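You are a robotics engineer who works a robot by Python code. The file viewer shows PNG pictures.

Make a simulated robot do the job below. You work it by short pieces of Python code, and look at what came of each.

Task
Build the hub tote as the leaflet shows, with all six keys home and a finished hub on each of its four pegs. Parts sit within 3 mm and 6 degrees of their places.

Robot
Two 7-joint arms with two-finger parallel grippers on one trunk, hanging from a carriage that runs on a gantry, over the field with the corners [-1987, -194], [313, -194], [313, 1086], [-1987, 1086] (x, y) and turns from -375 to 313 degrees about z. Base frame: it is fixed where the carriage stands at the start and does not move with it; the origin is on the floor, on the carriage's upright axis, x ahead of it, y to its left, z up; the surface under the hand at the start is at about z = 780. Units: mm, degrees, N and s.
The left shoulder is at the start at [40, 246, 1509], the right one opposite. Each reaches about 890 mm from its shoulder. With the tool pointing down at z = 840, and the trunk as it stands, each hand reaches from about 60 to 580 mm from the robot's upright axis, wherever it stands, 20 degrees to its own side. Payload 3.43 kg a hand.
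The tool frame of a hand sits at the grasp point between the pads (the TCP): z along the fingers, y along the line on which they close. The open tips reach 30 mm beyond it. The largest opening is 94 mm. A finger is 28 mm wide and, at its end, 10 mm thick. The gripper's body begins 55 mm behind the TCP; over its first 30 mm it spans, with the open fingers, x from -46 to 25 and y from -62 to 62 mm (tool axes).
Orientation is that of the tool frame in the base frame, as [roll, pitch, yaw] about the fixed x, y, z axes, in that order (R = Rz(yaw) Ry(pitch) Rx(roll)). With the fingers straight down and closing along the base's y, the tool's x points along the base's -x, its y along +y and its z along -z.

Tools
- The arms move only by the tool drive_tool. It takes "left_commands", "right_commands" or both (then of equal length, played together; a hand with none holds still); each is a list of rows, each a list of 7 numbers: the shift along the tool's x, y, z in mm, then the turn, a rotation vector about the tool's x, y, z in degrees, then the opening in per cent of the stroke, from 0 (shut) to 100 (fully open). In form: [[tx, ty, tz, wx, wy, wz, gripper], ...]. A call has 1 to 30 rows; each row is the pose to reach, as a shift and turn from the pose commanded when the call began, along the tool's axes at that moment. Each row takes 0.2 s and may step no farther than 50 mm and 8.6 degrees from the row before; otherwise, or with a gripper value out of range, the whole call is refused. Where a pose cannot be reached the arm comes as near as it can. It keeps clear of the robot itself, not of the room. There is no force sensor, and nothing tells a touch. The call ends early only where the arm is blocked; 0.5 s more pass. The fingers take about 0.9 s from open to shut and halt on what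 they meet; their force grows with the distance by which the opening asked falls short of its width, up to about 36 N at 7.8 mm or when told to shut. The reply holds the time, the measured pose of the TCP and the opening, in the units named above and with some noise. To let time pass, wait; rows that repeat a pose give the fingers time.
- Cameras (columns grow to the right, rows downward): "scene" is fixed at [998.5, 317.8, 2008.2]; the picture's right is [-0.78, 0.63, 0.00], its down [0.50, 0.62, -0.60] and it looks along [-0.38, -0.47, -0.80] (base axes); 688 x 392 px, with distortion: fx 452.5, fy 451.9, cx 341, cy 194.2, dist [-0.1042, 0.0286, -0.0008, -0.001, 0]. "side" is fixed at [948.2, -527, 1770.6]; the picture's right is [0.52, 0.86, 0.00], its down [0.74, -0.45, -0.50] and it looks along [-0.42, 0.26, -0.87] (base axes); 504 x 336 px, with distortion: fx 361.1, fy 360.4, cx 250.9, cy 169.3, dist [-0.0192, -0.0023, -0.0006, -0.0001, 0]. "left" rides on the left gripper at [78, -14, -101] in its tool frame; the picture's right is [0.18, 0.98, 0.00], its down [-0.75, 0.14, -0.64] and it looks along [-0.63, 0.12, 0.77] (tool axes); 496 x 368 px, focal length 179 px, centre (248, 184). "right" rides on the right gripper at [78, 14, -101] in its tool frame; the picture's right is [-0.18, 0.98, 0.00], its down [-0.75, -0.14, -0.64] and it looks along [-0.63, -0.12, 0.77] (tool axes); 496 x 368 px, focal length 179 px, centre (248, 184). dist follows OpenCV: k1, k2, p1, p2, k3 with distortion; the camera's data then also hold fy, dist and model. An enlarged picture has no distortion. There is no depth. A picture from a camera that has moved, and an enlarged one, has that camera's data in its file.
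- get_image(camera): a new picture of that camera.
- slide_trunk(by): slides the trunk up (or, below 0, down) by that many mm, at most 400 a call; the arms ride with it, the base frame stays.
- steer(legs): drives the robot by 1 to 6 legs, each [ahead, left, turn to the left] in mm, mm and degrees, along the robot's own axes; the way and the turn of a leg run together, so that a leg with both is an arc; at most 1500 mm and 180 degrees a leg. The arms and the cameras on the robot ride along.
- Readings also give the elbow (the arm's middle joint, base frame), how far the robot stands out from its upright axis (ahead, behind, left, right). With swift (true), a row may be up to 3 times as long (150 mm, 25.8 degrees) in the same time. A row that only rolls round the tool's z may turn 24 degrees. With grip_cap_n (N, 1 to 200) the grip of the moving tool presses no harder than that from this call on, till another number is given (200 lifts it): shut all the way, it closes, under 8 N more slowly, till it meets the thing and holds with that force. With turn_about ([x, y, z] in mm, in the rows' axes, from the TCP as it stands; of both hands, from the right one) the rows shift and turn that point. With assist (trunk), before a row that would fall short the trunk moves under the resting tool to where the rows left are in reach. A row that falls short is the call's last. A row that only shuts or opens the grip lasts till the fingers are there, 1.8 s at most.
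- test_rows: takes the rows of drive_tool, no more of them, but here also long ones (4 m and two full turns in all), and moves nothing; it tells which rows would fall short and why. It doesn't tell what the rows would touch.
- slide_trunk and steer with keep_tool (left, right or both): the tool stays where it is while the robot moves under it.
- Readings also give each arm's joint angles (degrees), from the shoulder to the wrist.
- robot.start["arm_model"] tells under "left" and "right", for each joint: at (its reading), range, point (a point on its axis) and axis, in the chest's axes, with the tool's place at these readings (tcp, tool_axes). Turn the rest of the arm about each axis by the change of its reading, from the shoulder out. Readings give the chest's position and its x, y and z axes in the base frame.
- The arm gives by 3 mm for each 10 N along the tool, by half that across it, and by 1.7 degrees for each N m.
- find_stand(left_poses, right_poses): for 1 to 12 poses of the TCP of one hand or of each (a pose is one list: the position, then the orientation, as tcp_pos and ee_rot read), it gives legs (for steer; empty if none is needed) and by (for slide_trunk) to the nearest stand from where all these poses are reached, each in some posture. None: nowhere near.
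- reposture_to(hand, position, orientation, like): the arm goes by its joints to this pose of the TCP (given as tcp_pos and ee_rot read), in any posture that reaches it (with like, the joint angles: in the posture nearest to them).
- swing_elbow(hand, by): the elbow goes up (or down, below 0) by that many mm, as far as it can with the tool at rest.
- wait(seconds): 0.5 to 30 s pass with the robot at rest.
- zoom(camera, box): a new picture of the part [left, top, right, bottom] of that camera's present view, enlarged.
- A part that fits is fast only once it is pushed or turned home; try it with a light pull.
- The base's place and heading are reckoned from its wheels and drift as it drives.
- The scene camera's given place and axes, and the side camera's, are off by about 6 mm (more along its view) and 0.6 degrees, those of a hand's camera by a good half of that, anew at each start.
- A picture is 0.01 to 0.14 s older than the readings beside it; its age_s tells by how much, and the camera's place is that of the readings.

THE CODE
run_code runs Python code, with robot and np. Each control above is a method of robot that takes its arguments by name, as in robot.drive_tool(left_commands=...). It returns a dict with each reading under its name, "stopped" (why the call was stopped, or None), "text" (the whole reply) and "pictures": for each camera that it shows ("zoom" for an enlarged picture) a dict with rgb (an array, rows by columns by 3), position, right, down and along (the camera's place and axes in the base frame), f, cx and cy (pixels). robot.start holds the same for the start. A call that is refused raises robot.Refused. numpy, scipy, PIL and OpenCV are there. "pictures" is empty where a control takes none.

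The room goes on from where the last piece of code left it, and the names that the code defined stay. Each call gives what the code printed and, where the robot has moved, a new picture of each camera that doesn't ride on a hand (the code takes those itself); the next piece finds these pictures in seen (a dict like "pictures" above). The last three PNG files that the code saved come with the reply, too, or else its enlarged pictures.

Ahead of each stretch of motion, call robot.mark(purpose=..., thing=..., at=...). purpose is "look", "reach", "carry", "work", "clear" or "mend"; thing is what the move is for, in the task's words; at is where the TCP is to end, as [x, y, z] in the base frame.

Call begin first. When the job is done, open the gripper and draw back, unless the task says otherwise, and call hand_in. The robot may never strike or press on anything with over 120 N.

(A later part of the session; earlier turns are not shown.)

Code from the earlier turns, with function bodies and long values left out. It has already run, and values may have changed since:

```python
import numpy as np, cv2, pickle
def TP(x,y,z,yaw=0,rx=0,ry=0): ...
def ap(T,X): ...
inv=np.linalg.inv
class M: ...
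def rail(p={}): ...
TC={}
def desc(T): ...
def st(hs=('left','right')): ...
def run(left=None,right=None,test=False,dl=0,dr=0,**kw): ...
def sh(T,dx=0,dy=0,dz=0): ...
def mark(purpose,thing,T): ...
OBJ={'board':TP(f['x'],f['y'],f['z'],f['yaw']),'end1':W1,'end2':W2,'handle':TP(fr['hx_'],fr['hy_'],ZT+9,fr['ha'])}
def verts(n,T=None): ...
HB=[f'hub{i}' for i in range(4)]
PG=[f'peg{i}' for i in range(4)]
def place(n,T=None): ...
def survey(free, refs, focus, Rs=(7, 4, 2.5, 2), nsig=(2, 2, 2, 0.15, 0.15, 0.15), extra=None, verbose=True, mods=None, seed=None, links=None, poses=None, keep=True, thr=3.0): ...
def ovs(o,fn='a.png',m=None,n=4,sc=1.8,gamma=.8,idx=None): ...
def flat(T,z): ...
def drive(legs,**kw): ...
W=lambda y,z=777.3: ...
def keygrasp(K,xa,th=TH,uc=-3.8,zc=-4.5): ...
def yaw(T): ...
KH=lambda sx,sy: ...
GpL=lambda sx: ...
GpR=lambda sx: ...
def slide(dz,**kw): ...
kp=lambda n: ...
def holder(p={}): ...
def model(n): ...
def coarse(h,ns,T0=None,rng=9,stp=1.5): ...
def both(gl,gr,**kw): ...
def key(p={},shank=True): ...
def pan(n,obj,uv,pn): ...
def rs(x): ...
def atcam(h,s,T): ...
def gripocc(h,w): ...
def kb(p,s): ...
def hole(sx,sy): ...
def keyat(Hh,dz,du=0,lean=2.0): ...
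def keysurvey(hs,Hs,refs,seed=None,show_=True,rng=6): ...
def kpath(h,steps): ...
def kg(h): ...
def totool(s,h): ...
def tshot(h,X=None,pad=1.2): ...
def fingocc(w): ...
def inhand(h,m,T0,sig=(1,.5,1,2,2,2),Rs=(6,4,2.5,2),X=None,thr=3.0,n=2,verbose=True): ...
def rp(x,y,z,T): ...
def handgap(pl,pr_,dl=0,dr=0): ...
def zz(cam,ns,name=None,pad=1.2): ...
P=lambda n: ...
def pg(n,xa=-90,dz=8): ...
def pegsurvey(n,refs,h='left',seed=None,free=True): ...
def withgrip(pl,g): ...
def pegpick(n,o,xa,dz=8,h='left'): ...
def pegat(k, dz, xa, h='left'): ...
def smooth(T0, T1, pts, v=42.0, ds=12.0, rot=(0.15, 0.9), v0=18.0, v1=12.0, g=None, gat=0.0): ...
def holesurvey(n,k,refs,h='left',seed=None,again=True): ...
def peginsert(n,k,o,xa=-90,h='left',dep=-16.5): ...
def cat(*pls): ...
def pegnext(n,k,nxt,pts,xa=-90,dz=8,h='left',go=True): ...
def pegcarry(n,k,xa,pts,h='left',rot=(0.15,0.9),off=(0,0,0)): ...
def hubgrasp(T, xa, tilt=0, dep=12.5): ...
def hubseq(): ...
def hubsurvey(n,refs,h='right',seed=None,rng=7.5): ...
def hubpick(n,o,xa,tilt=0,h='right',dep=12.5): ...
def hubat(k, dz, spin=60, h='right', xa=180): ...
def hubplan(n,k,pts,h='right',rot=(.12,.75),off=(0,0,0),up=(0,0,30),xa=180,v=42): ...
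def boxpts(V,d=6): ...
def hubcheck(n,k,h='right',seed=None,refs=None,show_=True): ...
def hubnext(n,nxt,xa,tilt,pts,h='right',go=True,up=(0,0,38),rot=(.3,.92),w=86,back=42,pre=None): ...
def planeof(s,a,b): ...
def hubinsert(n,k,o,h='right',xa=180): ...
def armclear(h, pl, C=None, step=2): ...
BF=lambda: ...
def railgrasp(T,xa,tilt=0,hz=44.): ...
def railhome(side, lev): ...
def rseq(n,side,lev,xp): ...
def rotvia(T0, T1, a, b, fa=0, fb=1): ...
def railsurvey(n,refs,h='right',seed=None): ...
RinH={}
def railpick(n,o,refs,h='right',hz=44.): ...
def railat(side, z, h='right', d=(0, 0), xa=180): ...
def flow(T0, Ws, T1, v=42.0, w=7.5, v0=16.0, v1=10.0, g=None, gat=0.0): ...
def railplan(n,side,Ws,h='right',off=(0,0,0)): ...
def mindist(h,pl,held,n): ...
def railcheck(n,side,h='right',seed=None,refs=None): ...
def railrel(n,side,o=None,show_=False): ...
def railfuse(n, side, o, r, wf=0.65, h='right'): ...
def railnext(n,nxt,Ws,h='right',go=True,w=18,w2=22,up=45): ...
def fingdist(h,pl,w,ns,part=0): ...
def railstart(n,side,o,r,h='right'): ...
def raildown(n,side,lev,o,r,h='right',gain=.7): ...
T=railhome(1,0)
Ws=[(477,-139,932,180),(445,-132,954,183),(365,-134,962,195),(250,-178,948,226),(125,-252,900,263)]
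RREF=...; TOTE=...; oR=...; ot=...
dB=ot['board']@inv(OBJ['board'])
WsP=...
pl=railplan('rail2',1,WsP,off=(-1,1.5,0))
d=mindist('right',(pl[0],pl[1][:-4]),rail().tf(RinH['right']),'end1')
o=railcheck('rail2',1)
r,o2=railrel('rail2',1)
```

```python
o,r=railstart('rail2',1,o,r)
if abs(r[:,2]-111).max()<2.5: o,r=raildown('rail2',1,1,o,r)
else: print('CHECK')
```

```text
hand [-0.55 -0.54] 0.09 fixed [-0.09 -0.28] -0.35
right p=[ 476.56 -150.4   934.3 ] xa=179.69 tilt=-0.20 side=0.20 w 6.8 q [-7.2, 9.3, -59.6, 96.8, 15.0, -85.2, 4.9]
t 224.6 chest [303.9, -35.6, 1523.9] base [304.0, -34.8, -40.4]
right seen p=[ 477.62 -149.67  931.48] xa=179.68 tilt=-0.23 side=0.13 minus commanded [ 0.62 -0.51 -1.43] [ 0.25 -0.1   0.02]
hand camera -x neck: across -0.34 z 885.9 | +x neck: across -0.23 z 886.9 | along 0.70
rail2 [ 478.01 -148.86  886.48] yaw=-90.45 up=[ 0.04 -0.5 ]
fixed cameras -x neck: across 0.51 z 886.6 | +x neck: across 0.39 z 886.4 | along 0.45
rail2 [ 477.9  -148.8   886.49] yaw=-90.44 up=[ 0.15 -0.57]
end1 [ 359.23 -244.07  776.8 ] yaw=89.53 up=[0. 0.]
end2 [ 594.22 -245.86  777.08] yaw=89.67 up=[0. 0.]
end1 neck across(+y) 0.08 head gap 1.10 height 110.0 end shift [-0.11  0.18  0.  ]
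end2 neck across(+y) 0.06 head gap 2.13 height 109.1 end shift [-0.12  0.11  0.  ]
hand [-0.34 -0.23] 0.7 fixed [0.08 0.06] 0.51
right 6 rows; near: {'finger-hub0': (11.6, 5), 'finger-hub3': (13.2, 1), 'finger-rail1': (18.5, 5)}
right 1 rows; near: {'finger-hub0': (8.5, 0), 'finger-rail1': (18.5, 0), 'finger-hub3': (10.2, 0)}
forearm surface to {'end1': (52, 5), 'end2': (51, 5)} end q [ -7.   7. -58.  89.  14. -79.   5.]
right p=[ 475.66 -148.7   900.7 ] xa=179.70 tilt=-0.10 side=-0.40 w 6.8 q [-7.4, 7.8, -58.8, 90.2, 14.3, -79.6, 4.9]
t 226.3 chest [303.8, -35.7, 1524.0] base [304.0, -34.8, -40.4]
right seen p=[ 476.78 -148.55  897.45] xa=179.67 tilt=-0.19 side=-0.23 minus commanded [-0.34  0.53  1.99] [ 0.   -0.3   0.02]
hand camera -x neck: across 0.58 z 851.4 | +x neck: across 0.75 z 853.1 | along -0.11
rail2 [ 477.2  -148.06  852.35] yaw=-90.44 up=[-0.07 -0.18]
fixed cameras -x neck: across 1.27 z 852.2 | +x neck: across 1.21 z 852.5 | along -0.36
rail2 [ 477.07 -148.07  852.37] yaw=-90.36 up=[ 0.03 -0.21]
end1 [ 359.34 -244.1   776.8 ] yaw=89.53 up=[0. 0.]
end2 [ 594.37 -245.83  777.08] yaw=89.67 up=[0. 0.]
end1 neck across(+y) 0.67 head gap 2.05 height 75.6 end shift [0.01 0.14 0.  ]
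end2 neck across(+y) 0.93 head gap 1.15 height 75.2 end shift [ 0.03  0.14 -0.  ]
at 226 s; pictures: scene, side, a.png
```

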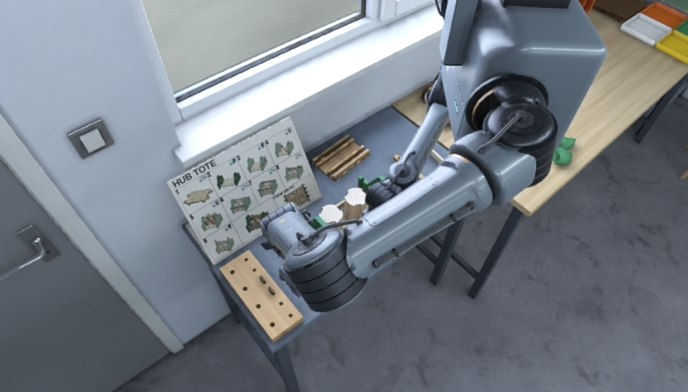

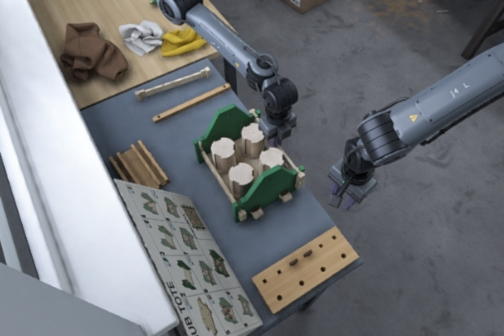

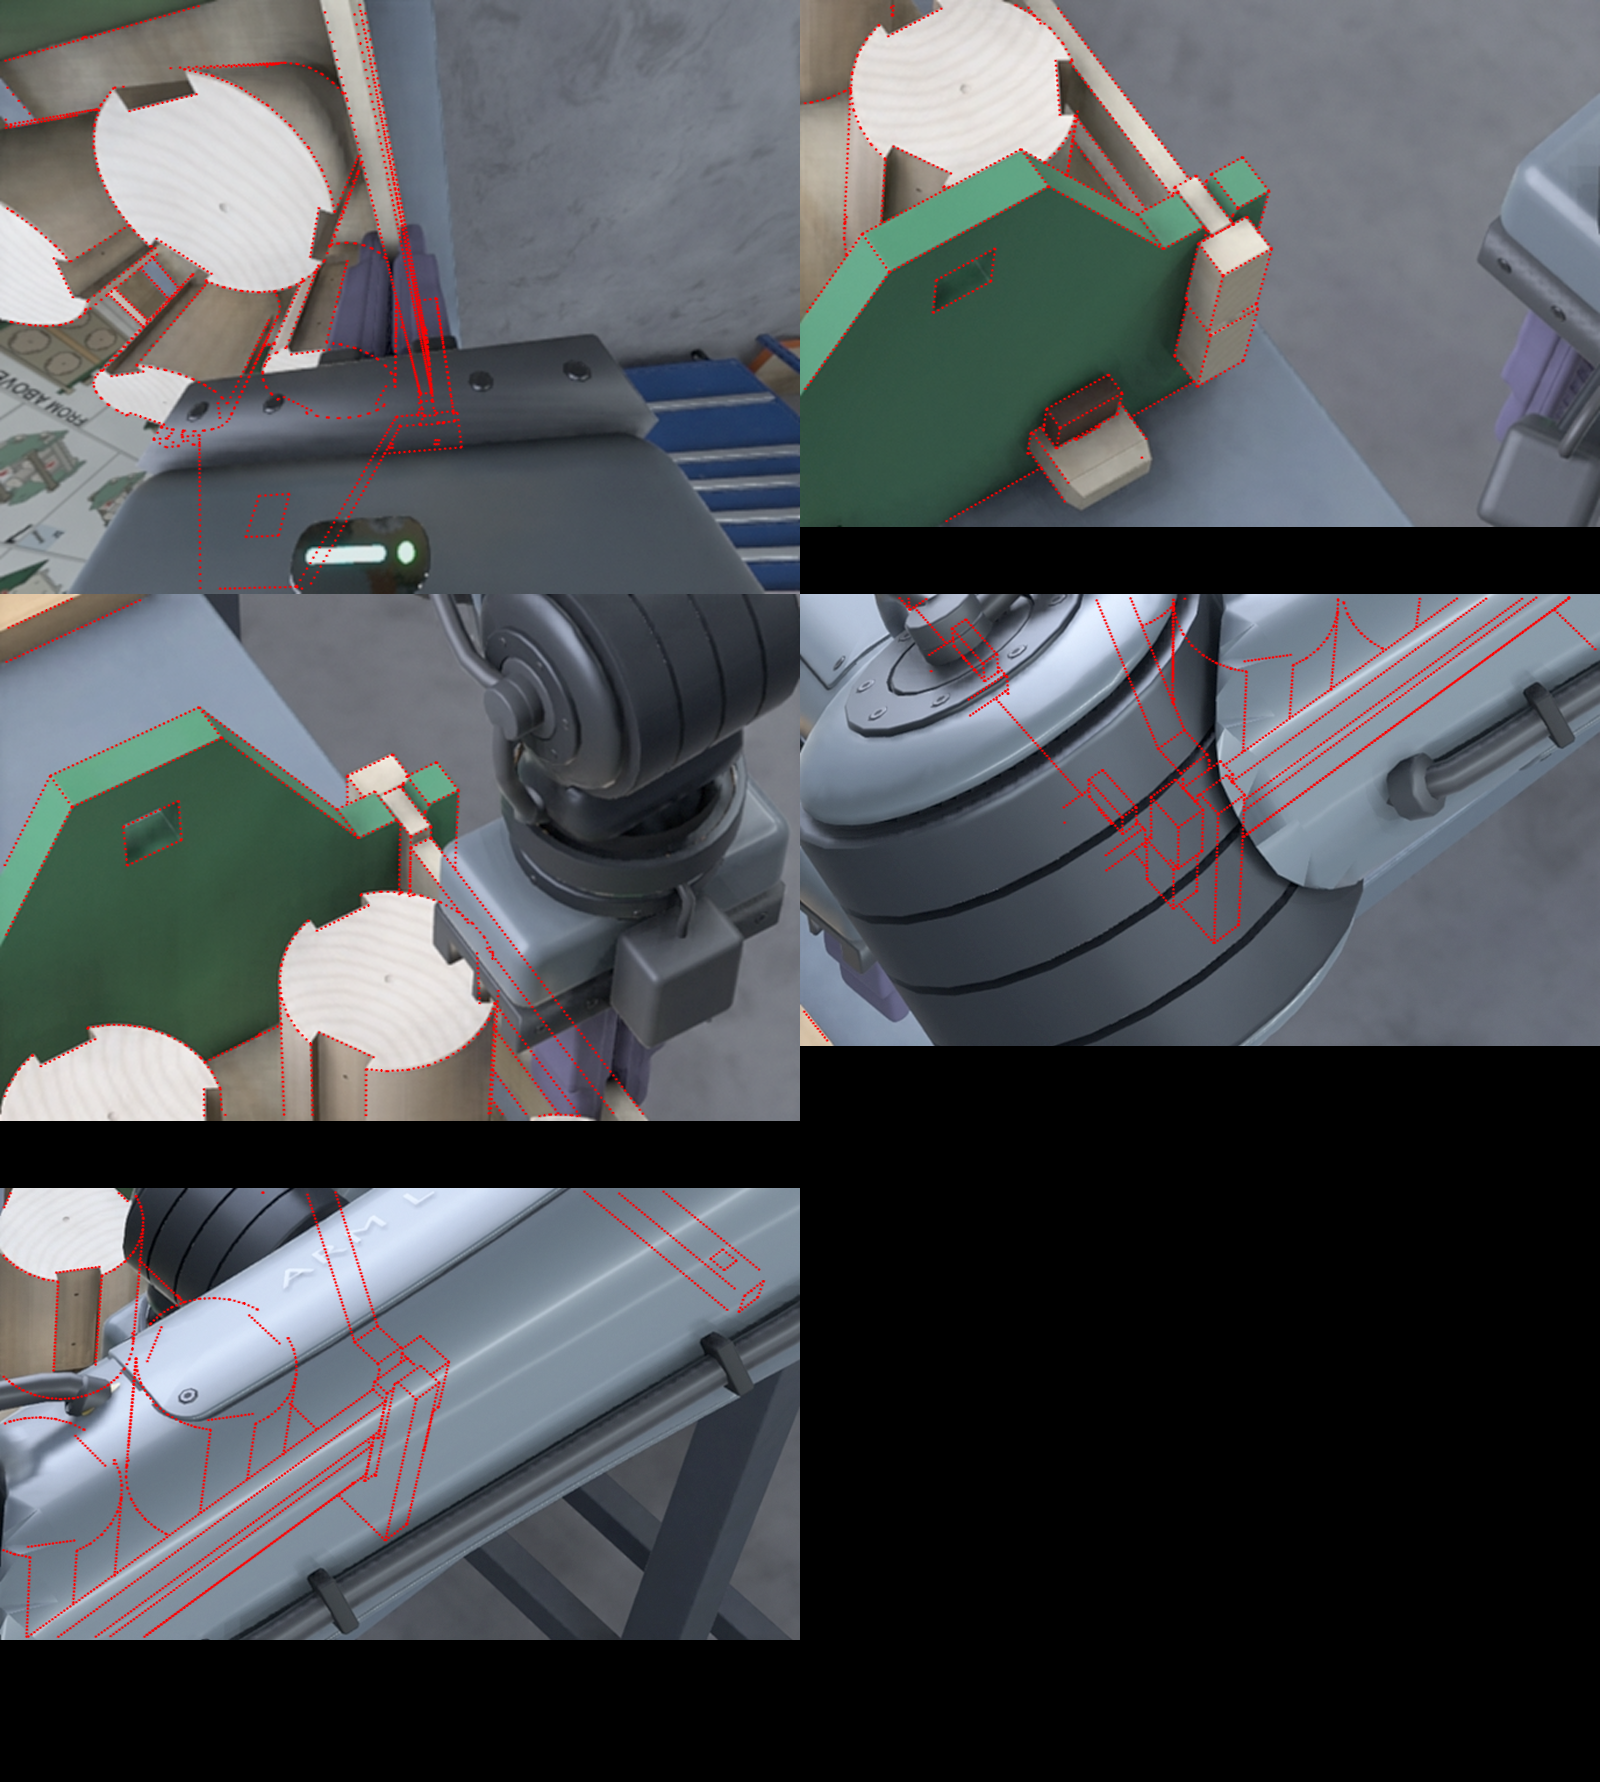

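```python
TC['right']=sh(TC['right'],-0.3,0.5,0); T=railhome(1,1); T[:2,3]+=[-0.3,0.7]; OBJ['rail2']=T
Ws=[(462,-139,950,181),(365,-134,962,195),(230,-185,948,224),(62,-262,900,258)]
pl=railnext('rail2','rail3',Ws,go=False,up=36); d=fingdist('right',pl,18,['hub0','hub3','rail2','end1']); print(d); armclear('right',pl)
if min(d.values())>4:
    railnext('rail2','rail3',Ws,up=36); RREF=['handle','end1','key0','key1','rail1','rail2','rail0']; o=railsurvey('rail3',RREF)
```

```text
right 17 rows; near: {'finger-hub0': (8.3, 2), 'finger-rail1': (23.8, 0), 'finger-rail2': (4.9, 0), 'finger-hub3': (10.8, 0), 'finger-rail3': (24.0, 16)}
right 3 rows; near: {'finger-rail3': (7.0, 2), 'finger-table': (13.0, 2)}
test 17 rows: every row is in reach
{'hub0': np.float64(8.6), 'hub3': np.float64(10.8), 'rail2': np.float64(4.9), 'end1': np.float64(26.1)}
forearm surface to {'end1': (57, 0), 'end2': (57, 0)} end q [  -5.   66. -101.  100.   17.  -33.  -40.]
right 17 rows; near: {'finger-hub0': (8.3, 2), 'finger-rail1': (23.8, 0), 'finger-rail2': (4.9, 0), 'finger-hub3': (10.8, 0), 'finger-rail3': (24.0, 16)}
right 3 rows; near: {'finger-rail3': (7.0, 2), 'finger-table': (13.0, 2)}
test 17 rows: every row is in reach
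right p=[  25.35 -284.87  867.5 ] xa=-96.20 tilt=0.20 side=0.10 w 21.8 q [-3.9, 66.8, -102.0, 101.0, 17.9, -33.7, -39.5]
t 230.9 chest [303.9, -35.6, 1523.9] base [304.0, -34.8, -40.4]
right coarse (np.float64(12.911794610541747), array([-1.5,  0. ,  3. ]))
rail3 [  26.95 -284.35  776.6 ] yaw=-6.03 up=[0. 0.]
right seen p=[  25.71 -283.22  864.36] xa=-96.21 tilt=0.12 side=0.19 minus commanded [-1.22  0.98  3.76] [ 0.14  0.17 -0.17]
at 231 s; pictures: scene, side, a.png
```

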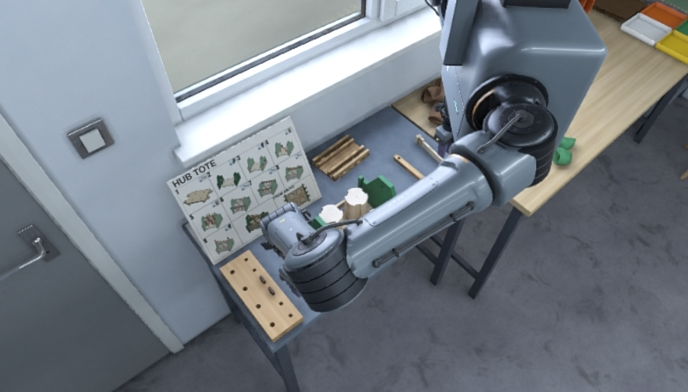

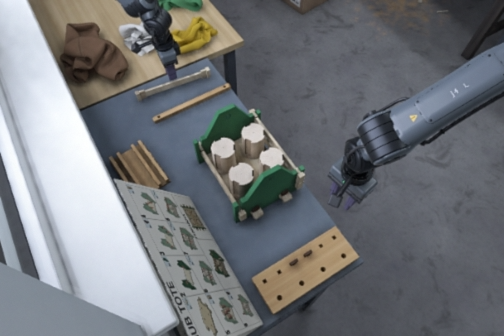

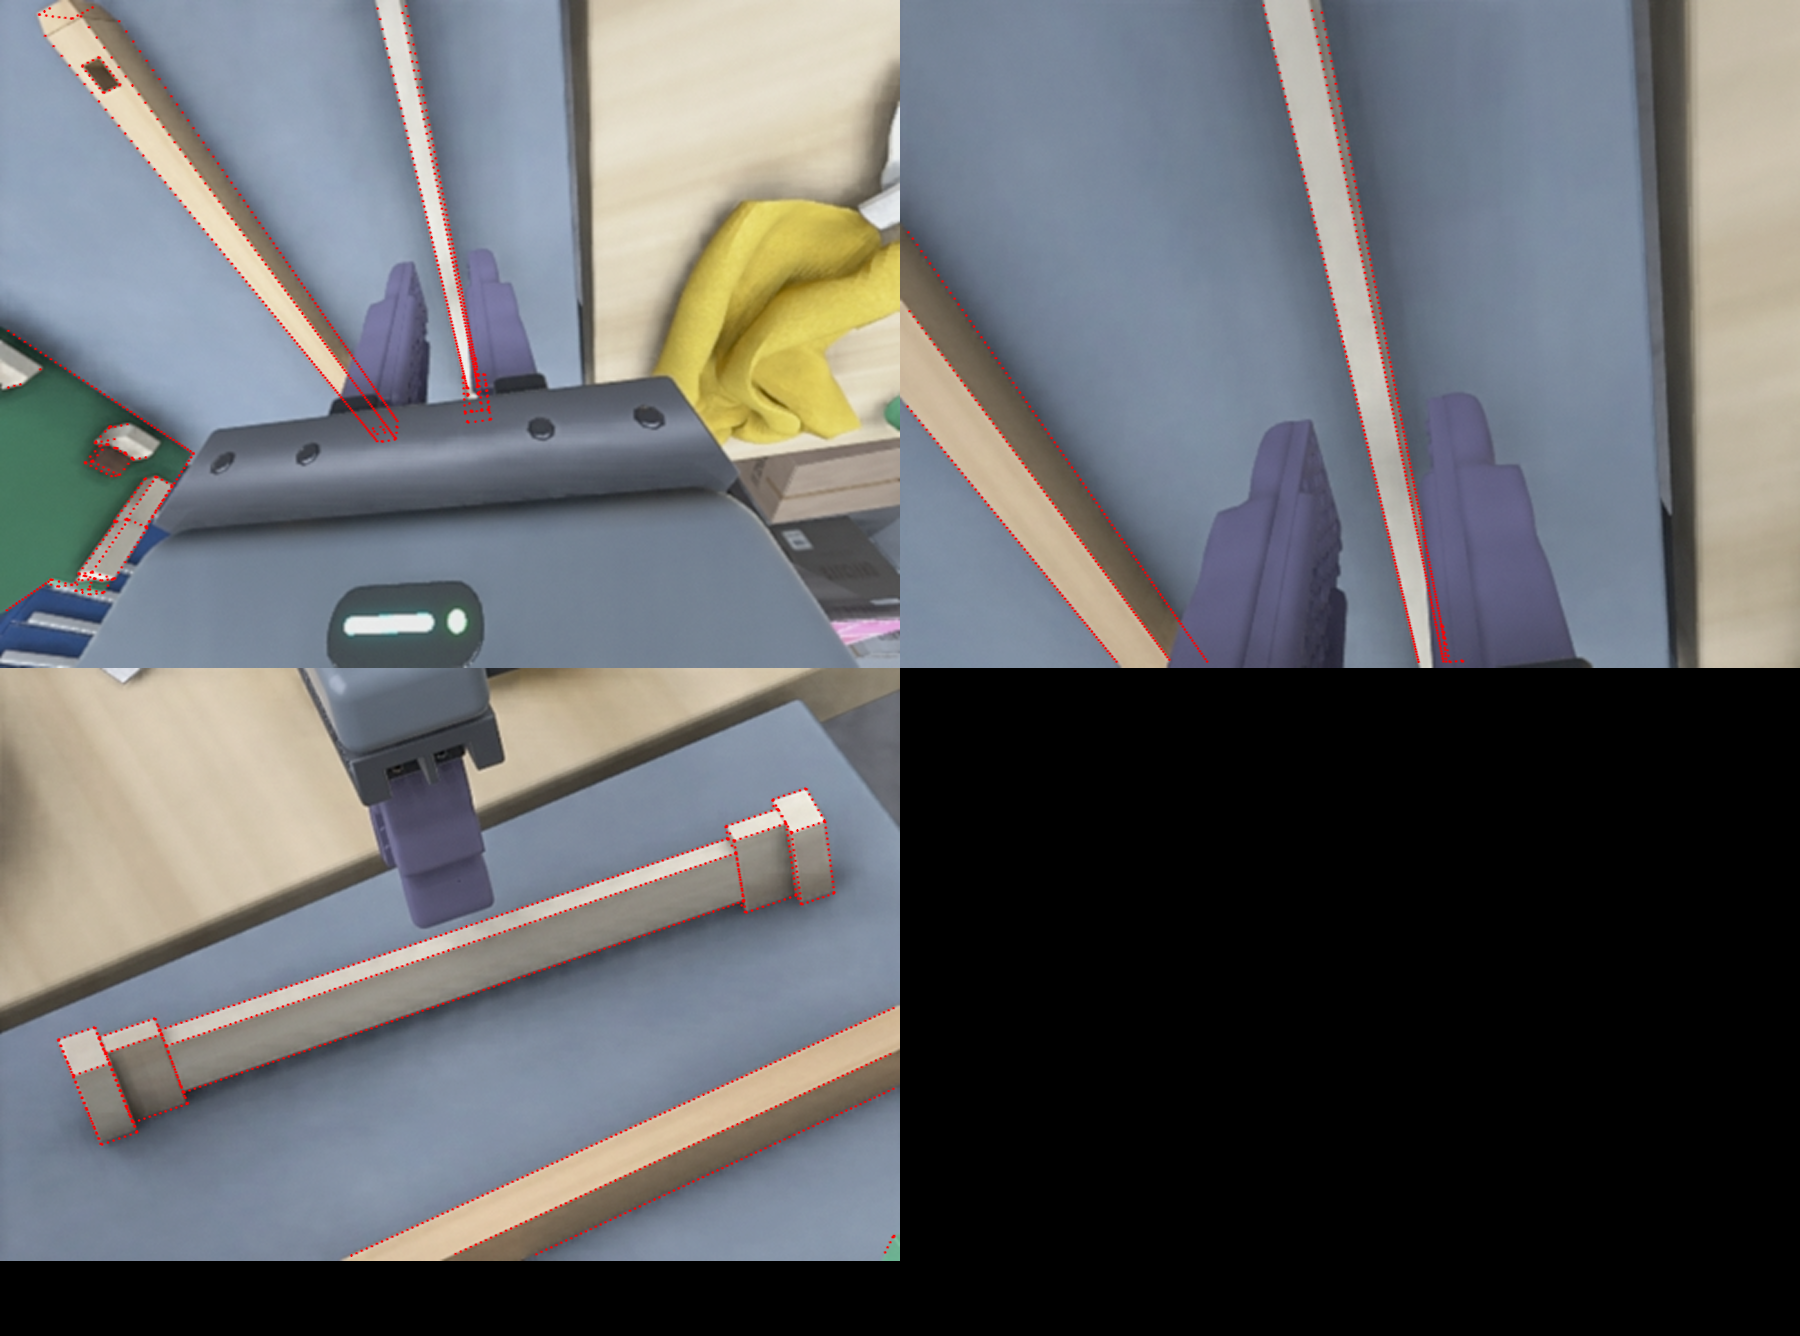

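```python
print(P('rail3'), yaw(OBJ['rail3']), RREF, desc(o['right']), desc(TC['right']))
o=railpick('rail3',o,RREF)
Ws=[(60,-310,892,255),(140,-355,938,230),(200,-378,962,203),(252,-375,968,181),(385,-354,968,179.5),(460,-343,962,179.5)]
pl=railplan('rail3',-1,Ws)
print(mindist('right',(pl[0],pl[1][:-4]),rail().tf(RinH['right']),'end1'))
armclear('right',pl)
```

```text
[  26.95 -284.35  776.6 ] -6.026910233834942 ['handle', 'end1', 'key0', 'key1', 'rail1', 'rail2', 'rail0'] p=[  25.71 -283.22  864.36] xa=-96.21 tilt=0.12 side=0.19 p=[  26.94 -284.2   860.6 ] xa=-96.03 tilt=-0.00 side=-0.00
right 5 rows; near: {'finger-rail3': (6.7, 2), 'finger-table': (13.0, 4)}
right p=[  26.75 -284.57  822.5 ] xa=-95.70 tilt=-0.00 side=-0.10 w 6.9 q [-4.0, 60.5, -100.7, 91.1, 15.4, -30.4, -37.2]
t 232.8 chest [303.9, -35.6, 1523.9] base [304.0, -34.8, -40.4]
rail3 [  25.97 -284.17  776.37] yaw=-6.05 up=[ 0.46 -0.1 ]
right seen p=[  26.23 -283.42  820.91] xa=-95.87 tilt=0.01 side=0.17 minus commanded [-0.72  0.93  0.31] [0.03 0.17 0.16]
rail in hand (world fit) [ 0.79  0.05 44.54] axis [-1. -0. -0.] up [ 0.   -0.01 -1.  ]
n [89, 89] med|r| 0.06 x=-0.01(0.11) y=0.00(0.00) z=-0.04(0.29) a=0.04(0.29) b=-0.01(0.16) c=0.02(0.09)
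rail in hand [ 0.79  0.05 44.58] axis [-57.3   -0.17  -0.08] up [  0.08  -0.29 -57.29]
p=[ 476.99 -341.33  949.58] xa=179.75 tilt=-0.08 side=-0.29
right 22 rows; near: {'finger-table': (17.9, 0), 'held-table': (3.1, 0), 'held-end1': (10.2, 21), 'held-hub1': (7.0, 21), 'held-hub2': (8.4, 21), 'held-end2': (9.9, 21), 'finger-hub1': (14.2, 21), 'finger-hub2': (15.5, 21)}
test 22 rows: every row is in reach
19.461950804426806
forearm surface to {'sill': (94, 16), 'end1': (98, 21), 'end2': (97, 21)} end q [ 33.  29. -72.  92. -74. -48.  98.]
at 233 s; pictures: scene, side, a.png, b.png
```

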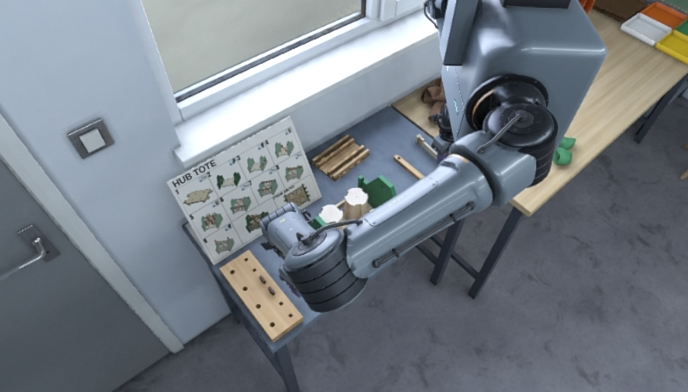

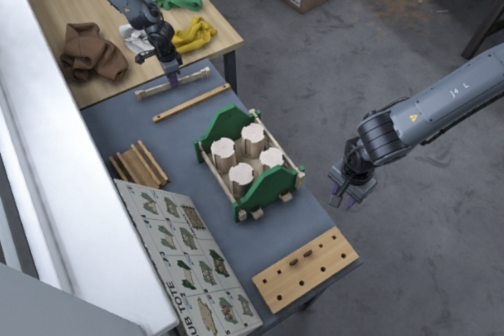

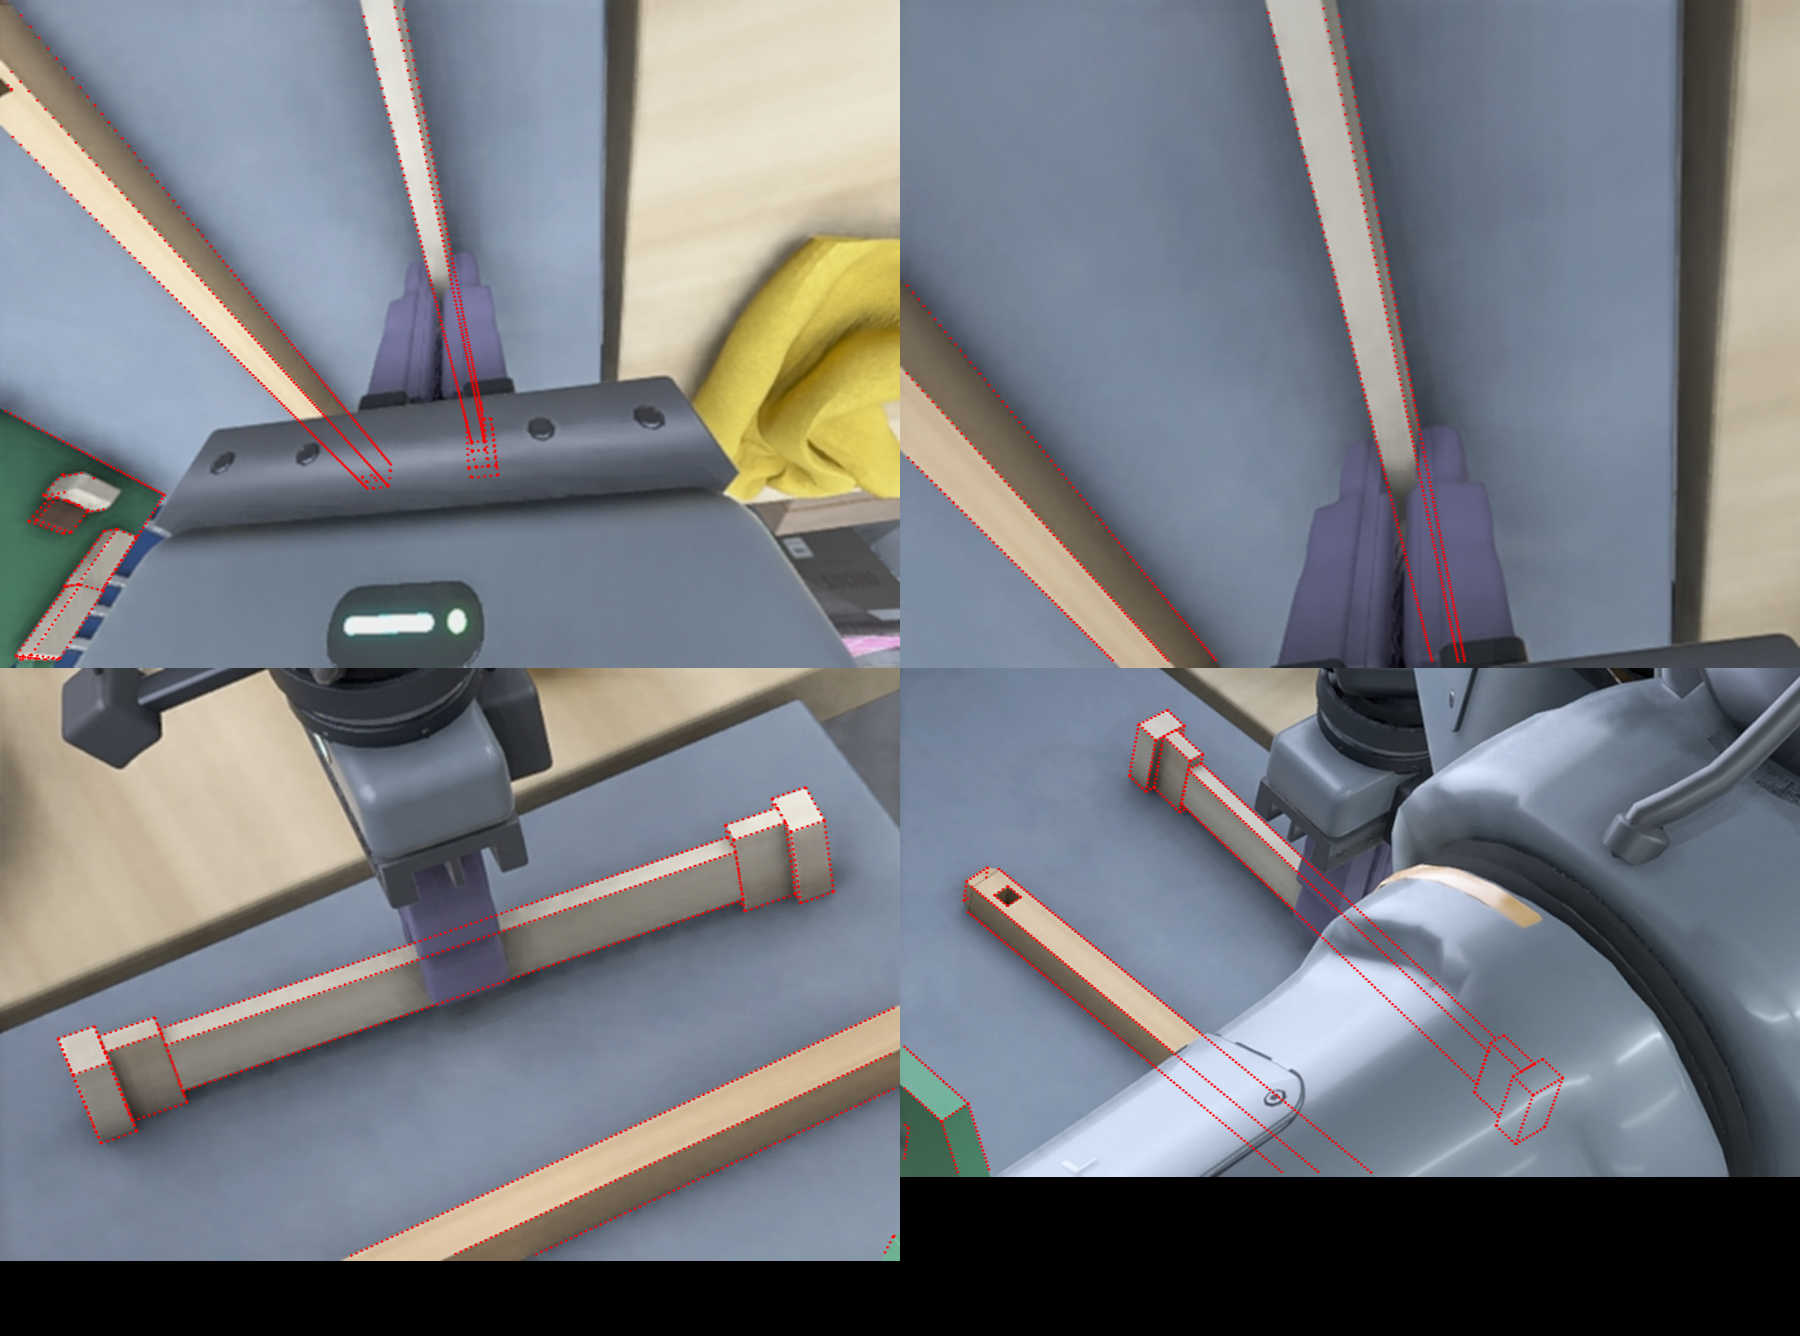

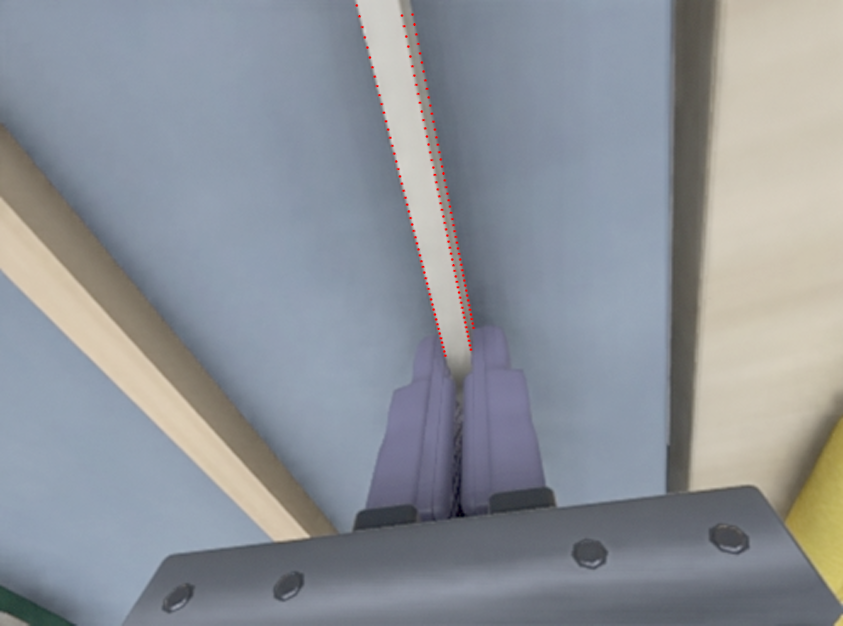

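```python
mark('carry','rail',pl[1][-1][0]); run(right=pl); st(['right'])
o=railcheck('rail3',-1); r,o2=railrel('rail3',-1)
```

```text
right p=[ 477.35 -341.8   953.8 ] xa=179.69 tilt=0.10 side=-0.40 w 6.9 q [35.4, 29.7, -74.9, 93.1, -73.2, -46.4, 99.4]
t 237.5 chest [303.9, -35.2, 1524.6] base [304.0, -34.8, -40.4]
right coarse (np.float64(12.290317698145365), array([ 1.5, -1.5,  0. ]))
right seen p=[ 478.62 -342.55  950.45] xa=179.73 tilt=-0.06 side=-0.37 minus commanded [ 1.63 -1.22  0.86] [-0.08 -0.02 -0.02]
hand camera -x neck: across -1.54 z 905.4 | +x neck: across -1.29 z 906.1 | along 1.65
rail3 [ 477.76 -342.85  906.48] yaw=-90.24 up=[-0.12  0.2 ]
fixed cameras -x neck: across -1.70 z 906.2 | +x neck: across -0.97 z 906.7 | along 1.63
rail3 [ 477.75 -342.81  906.56] yaw=-90.29 up=[-0.11  0.22]
end1 [ 359.39 -244.14  776.73] yaw=89.53 up=[0. 0.]
end2 [ 594.31 -245.93  777.09] yaw=89.67 up=[0. 0.]
end1 neck across(+y) -1.97 head gap -0.15 height 129.6 end shift [ 0.06  0.1  -0.06]
end2 neck across(+y) -1.37 head gap 3.00 height 129.7 end shift [-0.03  0.04  0.  ]
at 238 s; pictures: scene, side, a.png
```

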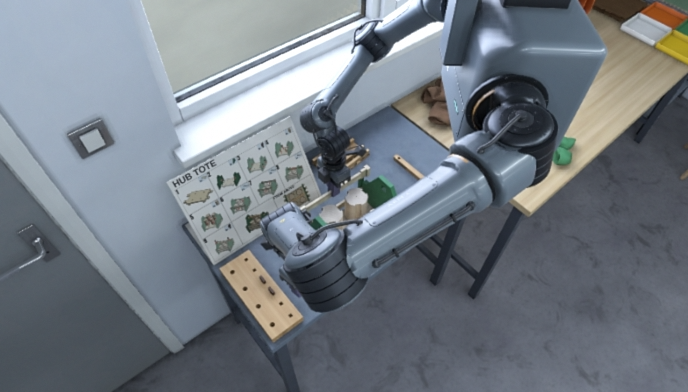

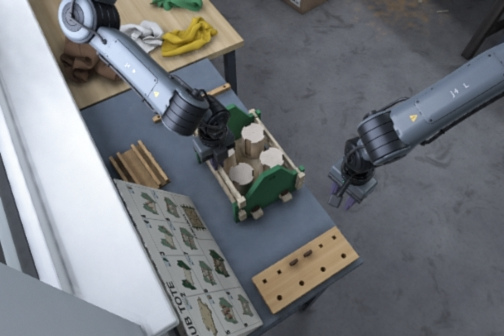

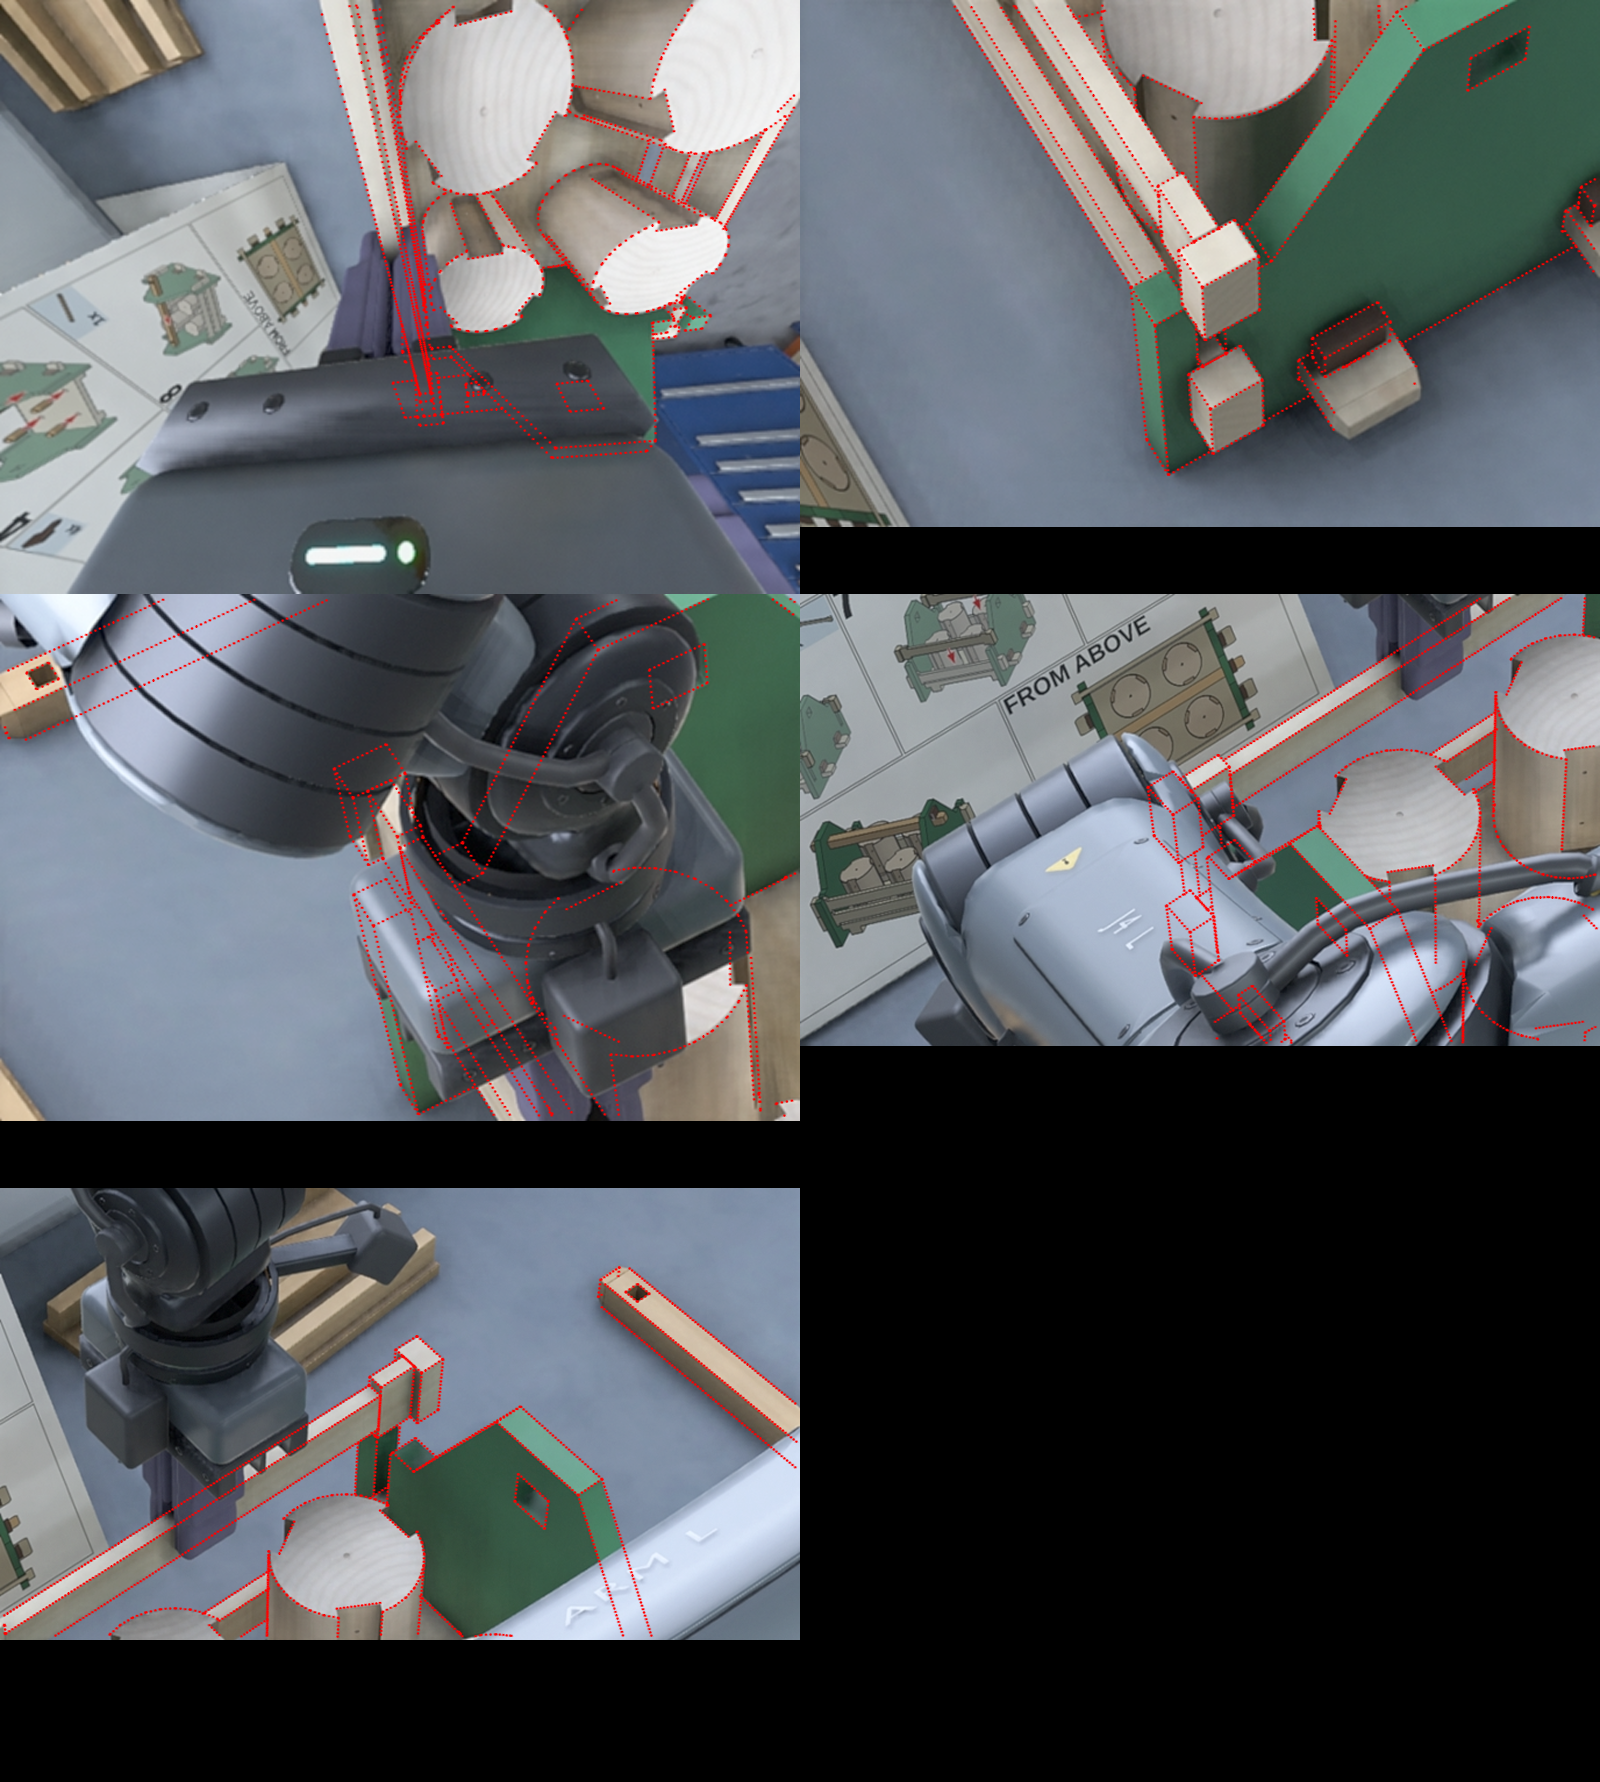

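```python
o,r=railstart('rail3',-1,o,r)
```

```text
hand [-1.54 -1.29] 1.65 fixed [-1.97 -1.37] 1.58
right p=[ 475.15 -340.9   934.8 ] xa=179.69 tilt=0.10 side=-0.40 w 6.9 q [34.3, 29.4, -75.9, 90.5, -68.8, -46.7, 95.4]
t 238.9 chest [303.9, -35.3, 1524.6] base [304.0, -34.8, -40.4]
right seen p=[ 476.48 -341.41  932.38] xa=179.70 tilt=-0.10 side=-0.42 minus commanded [-0.63 -0.21 -0.35] [-0.15 -0.13  0.03]
hand camera -x neck: across -0.44 z 887.1 | +x neck: across -0.30 z 888.0 | along -0.53
rail3 [ 475.77 -341.88  888.47] yaw=-90.24 up=[-0.16  0.45]
fixed cameras -x neck: across -0.77 z 888.1 | +x neck: across 0.00 z 888.8 | along -0.37
rail3 [ 475.76 -341.84  888.6 ] yaw=-90.30 up=[-0.09  0.52]
end1 [ 359.41 -244.12  776.77] yaw=89.53 up=[0. 0.]
end2 [ 594.35 -245.97  777.08] yaw=89.67 up=[0. 0.]
end1 neck across(+y) -1.01 head gap 1.85 height 111.6 end shift [ 0.07  0.12 -0.02]
end2 neck across(+y) -0.39 head gap 0.97 height 111.7 end shift [0.01 0.   0.  ]
at 239 s; pictures: scene, side, a.png
```

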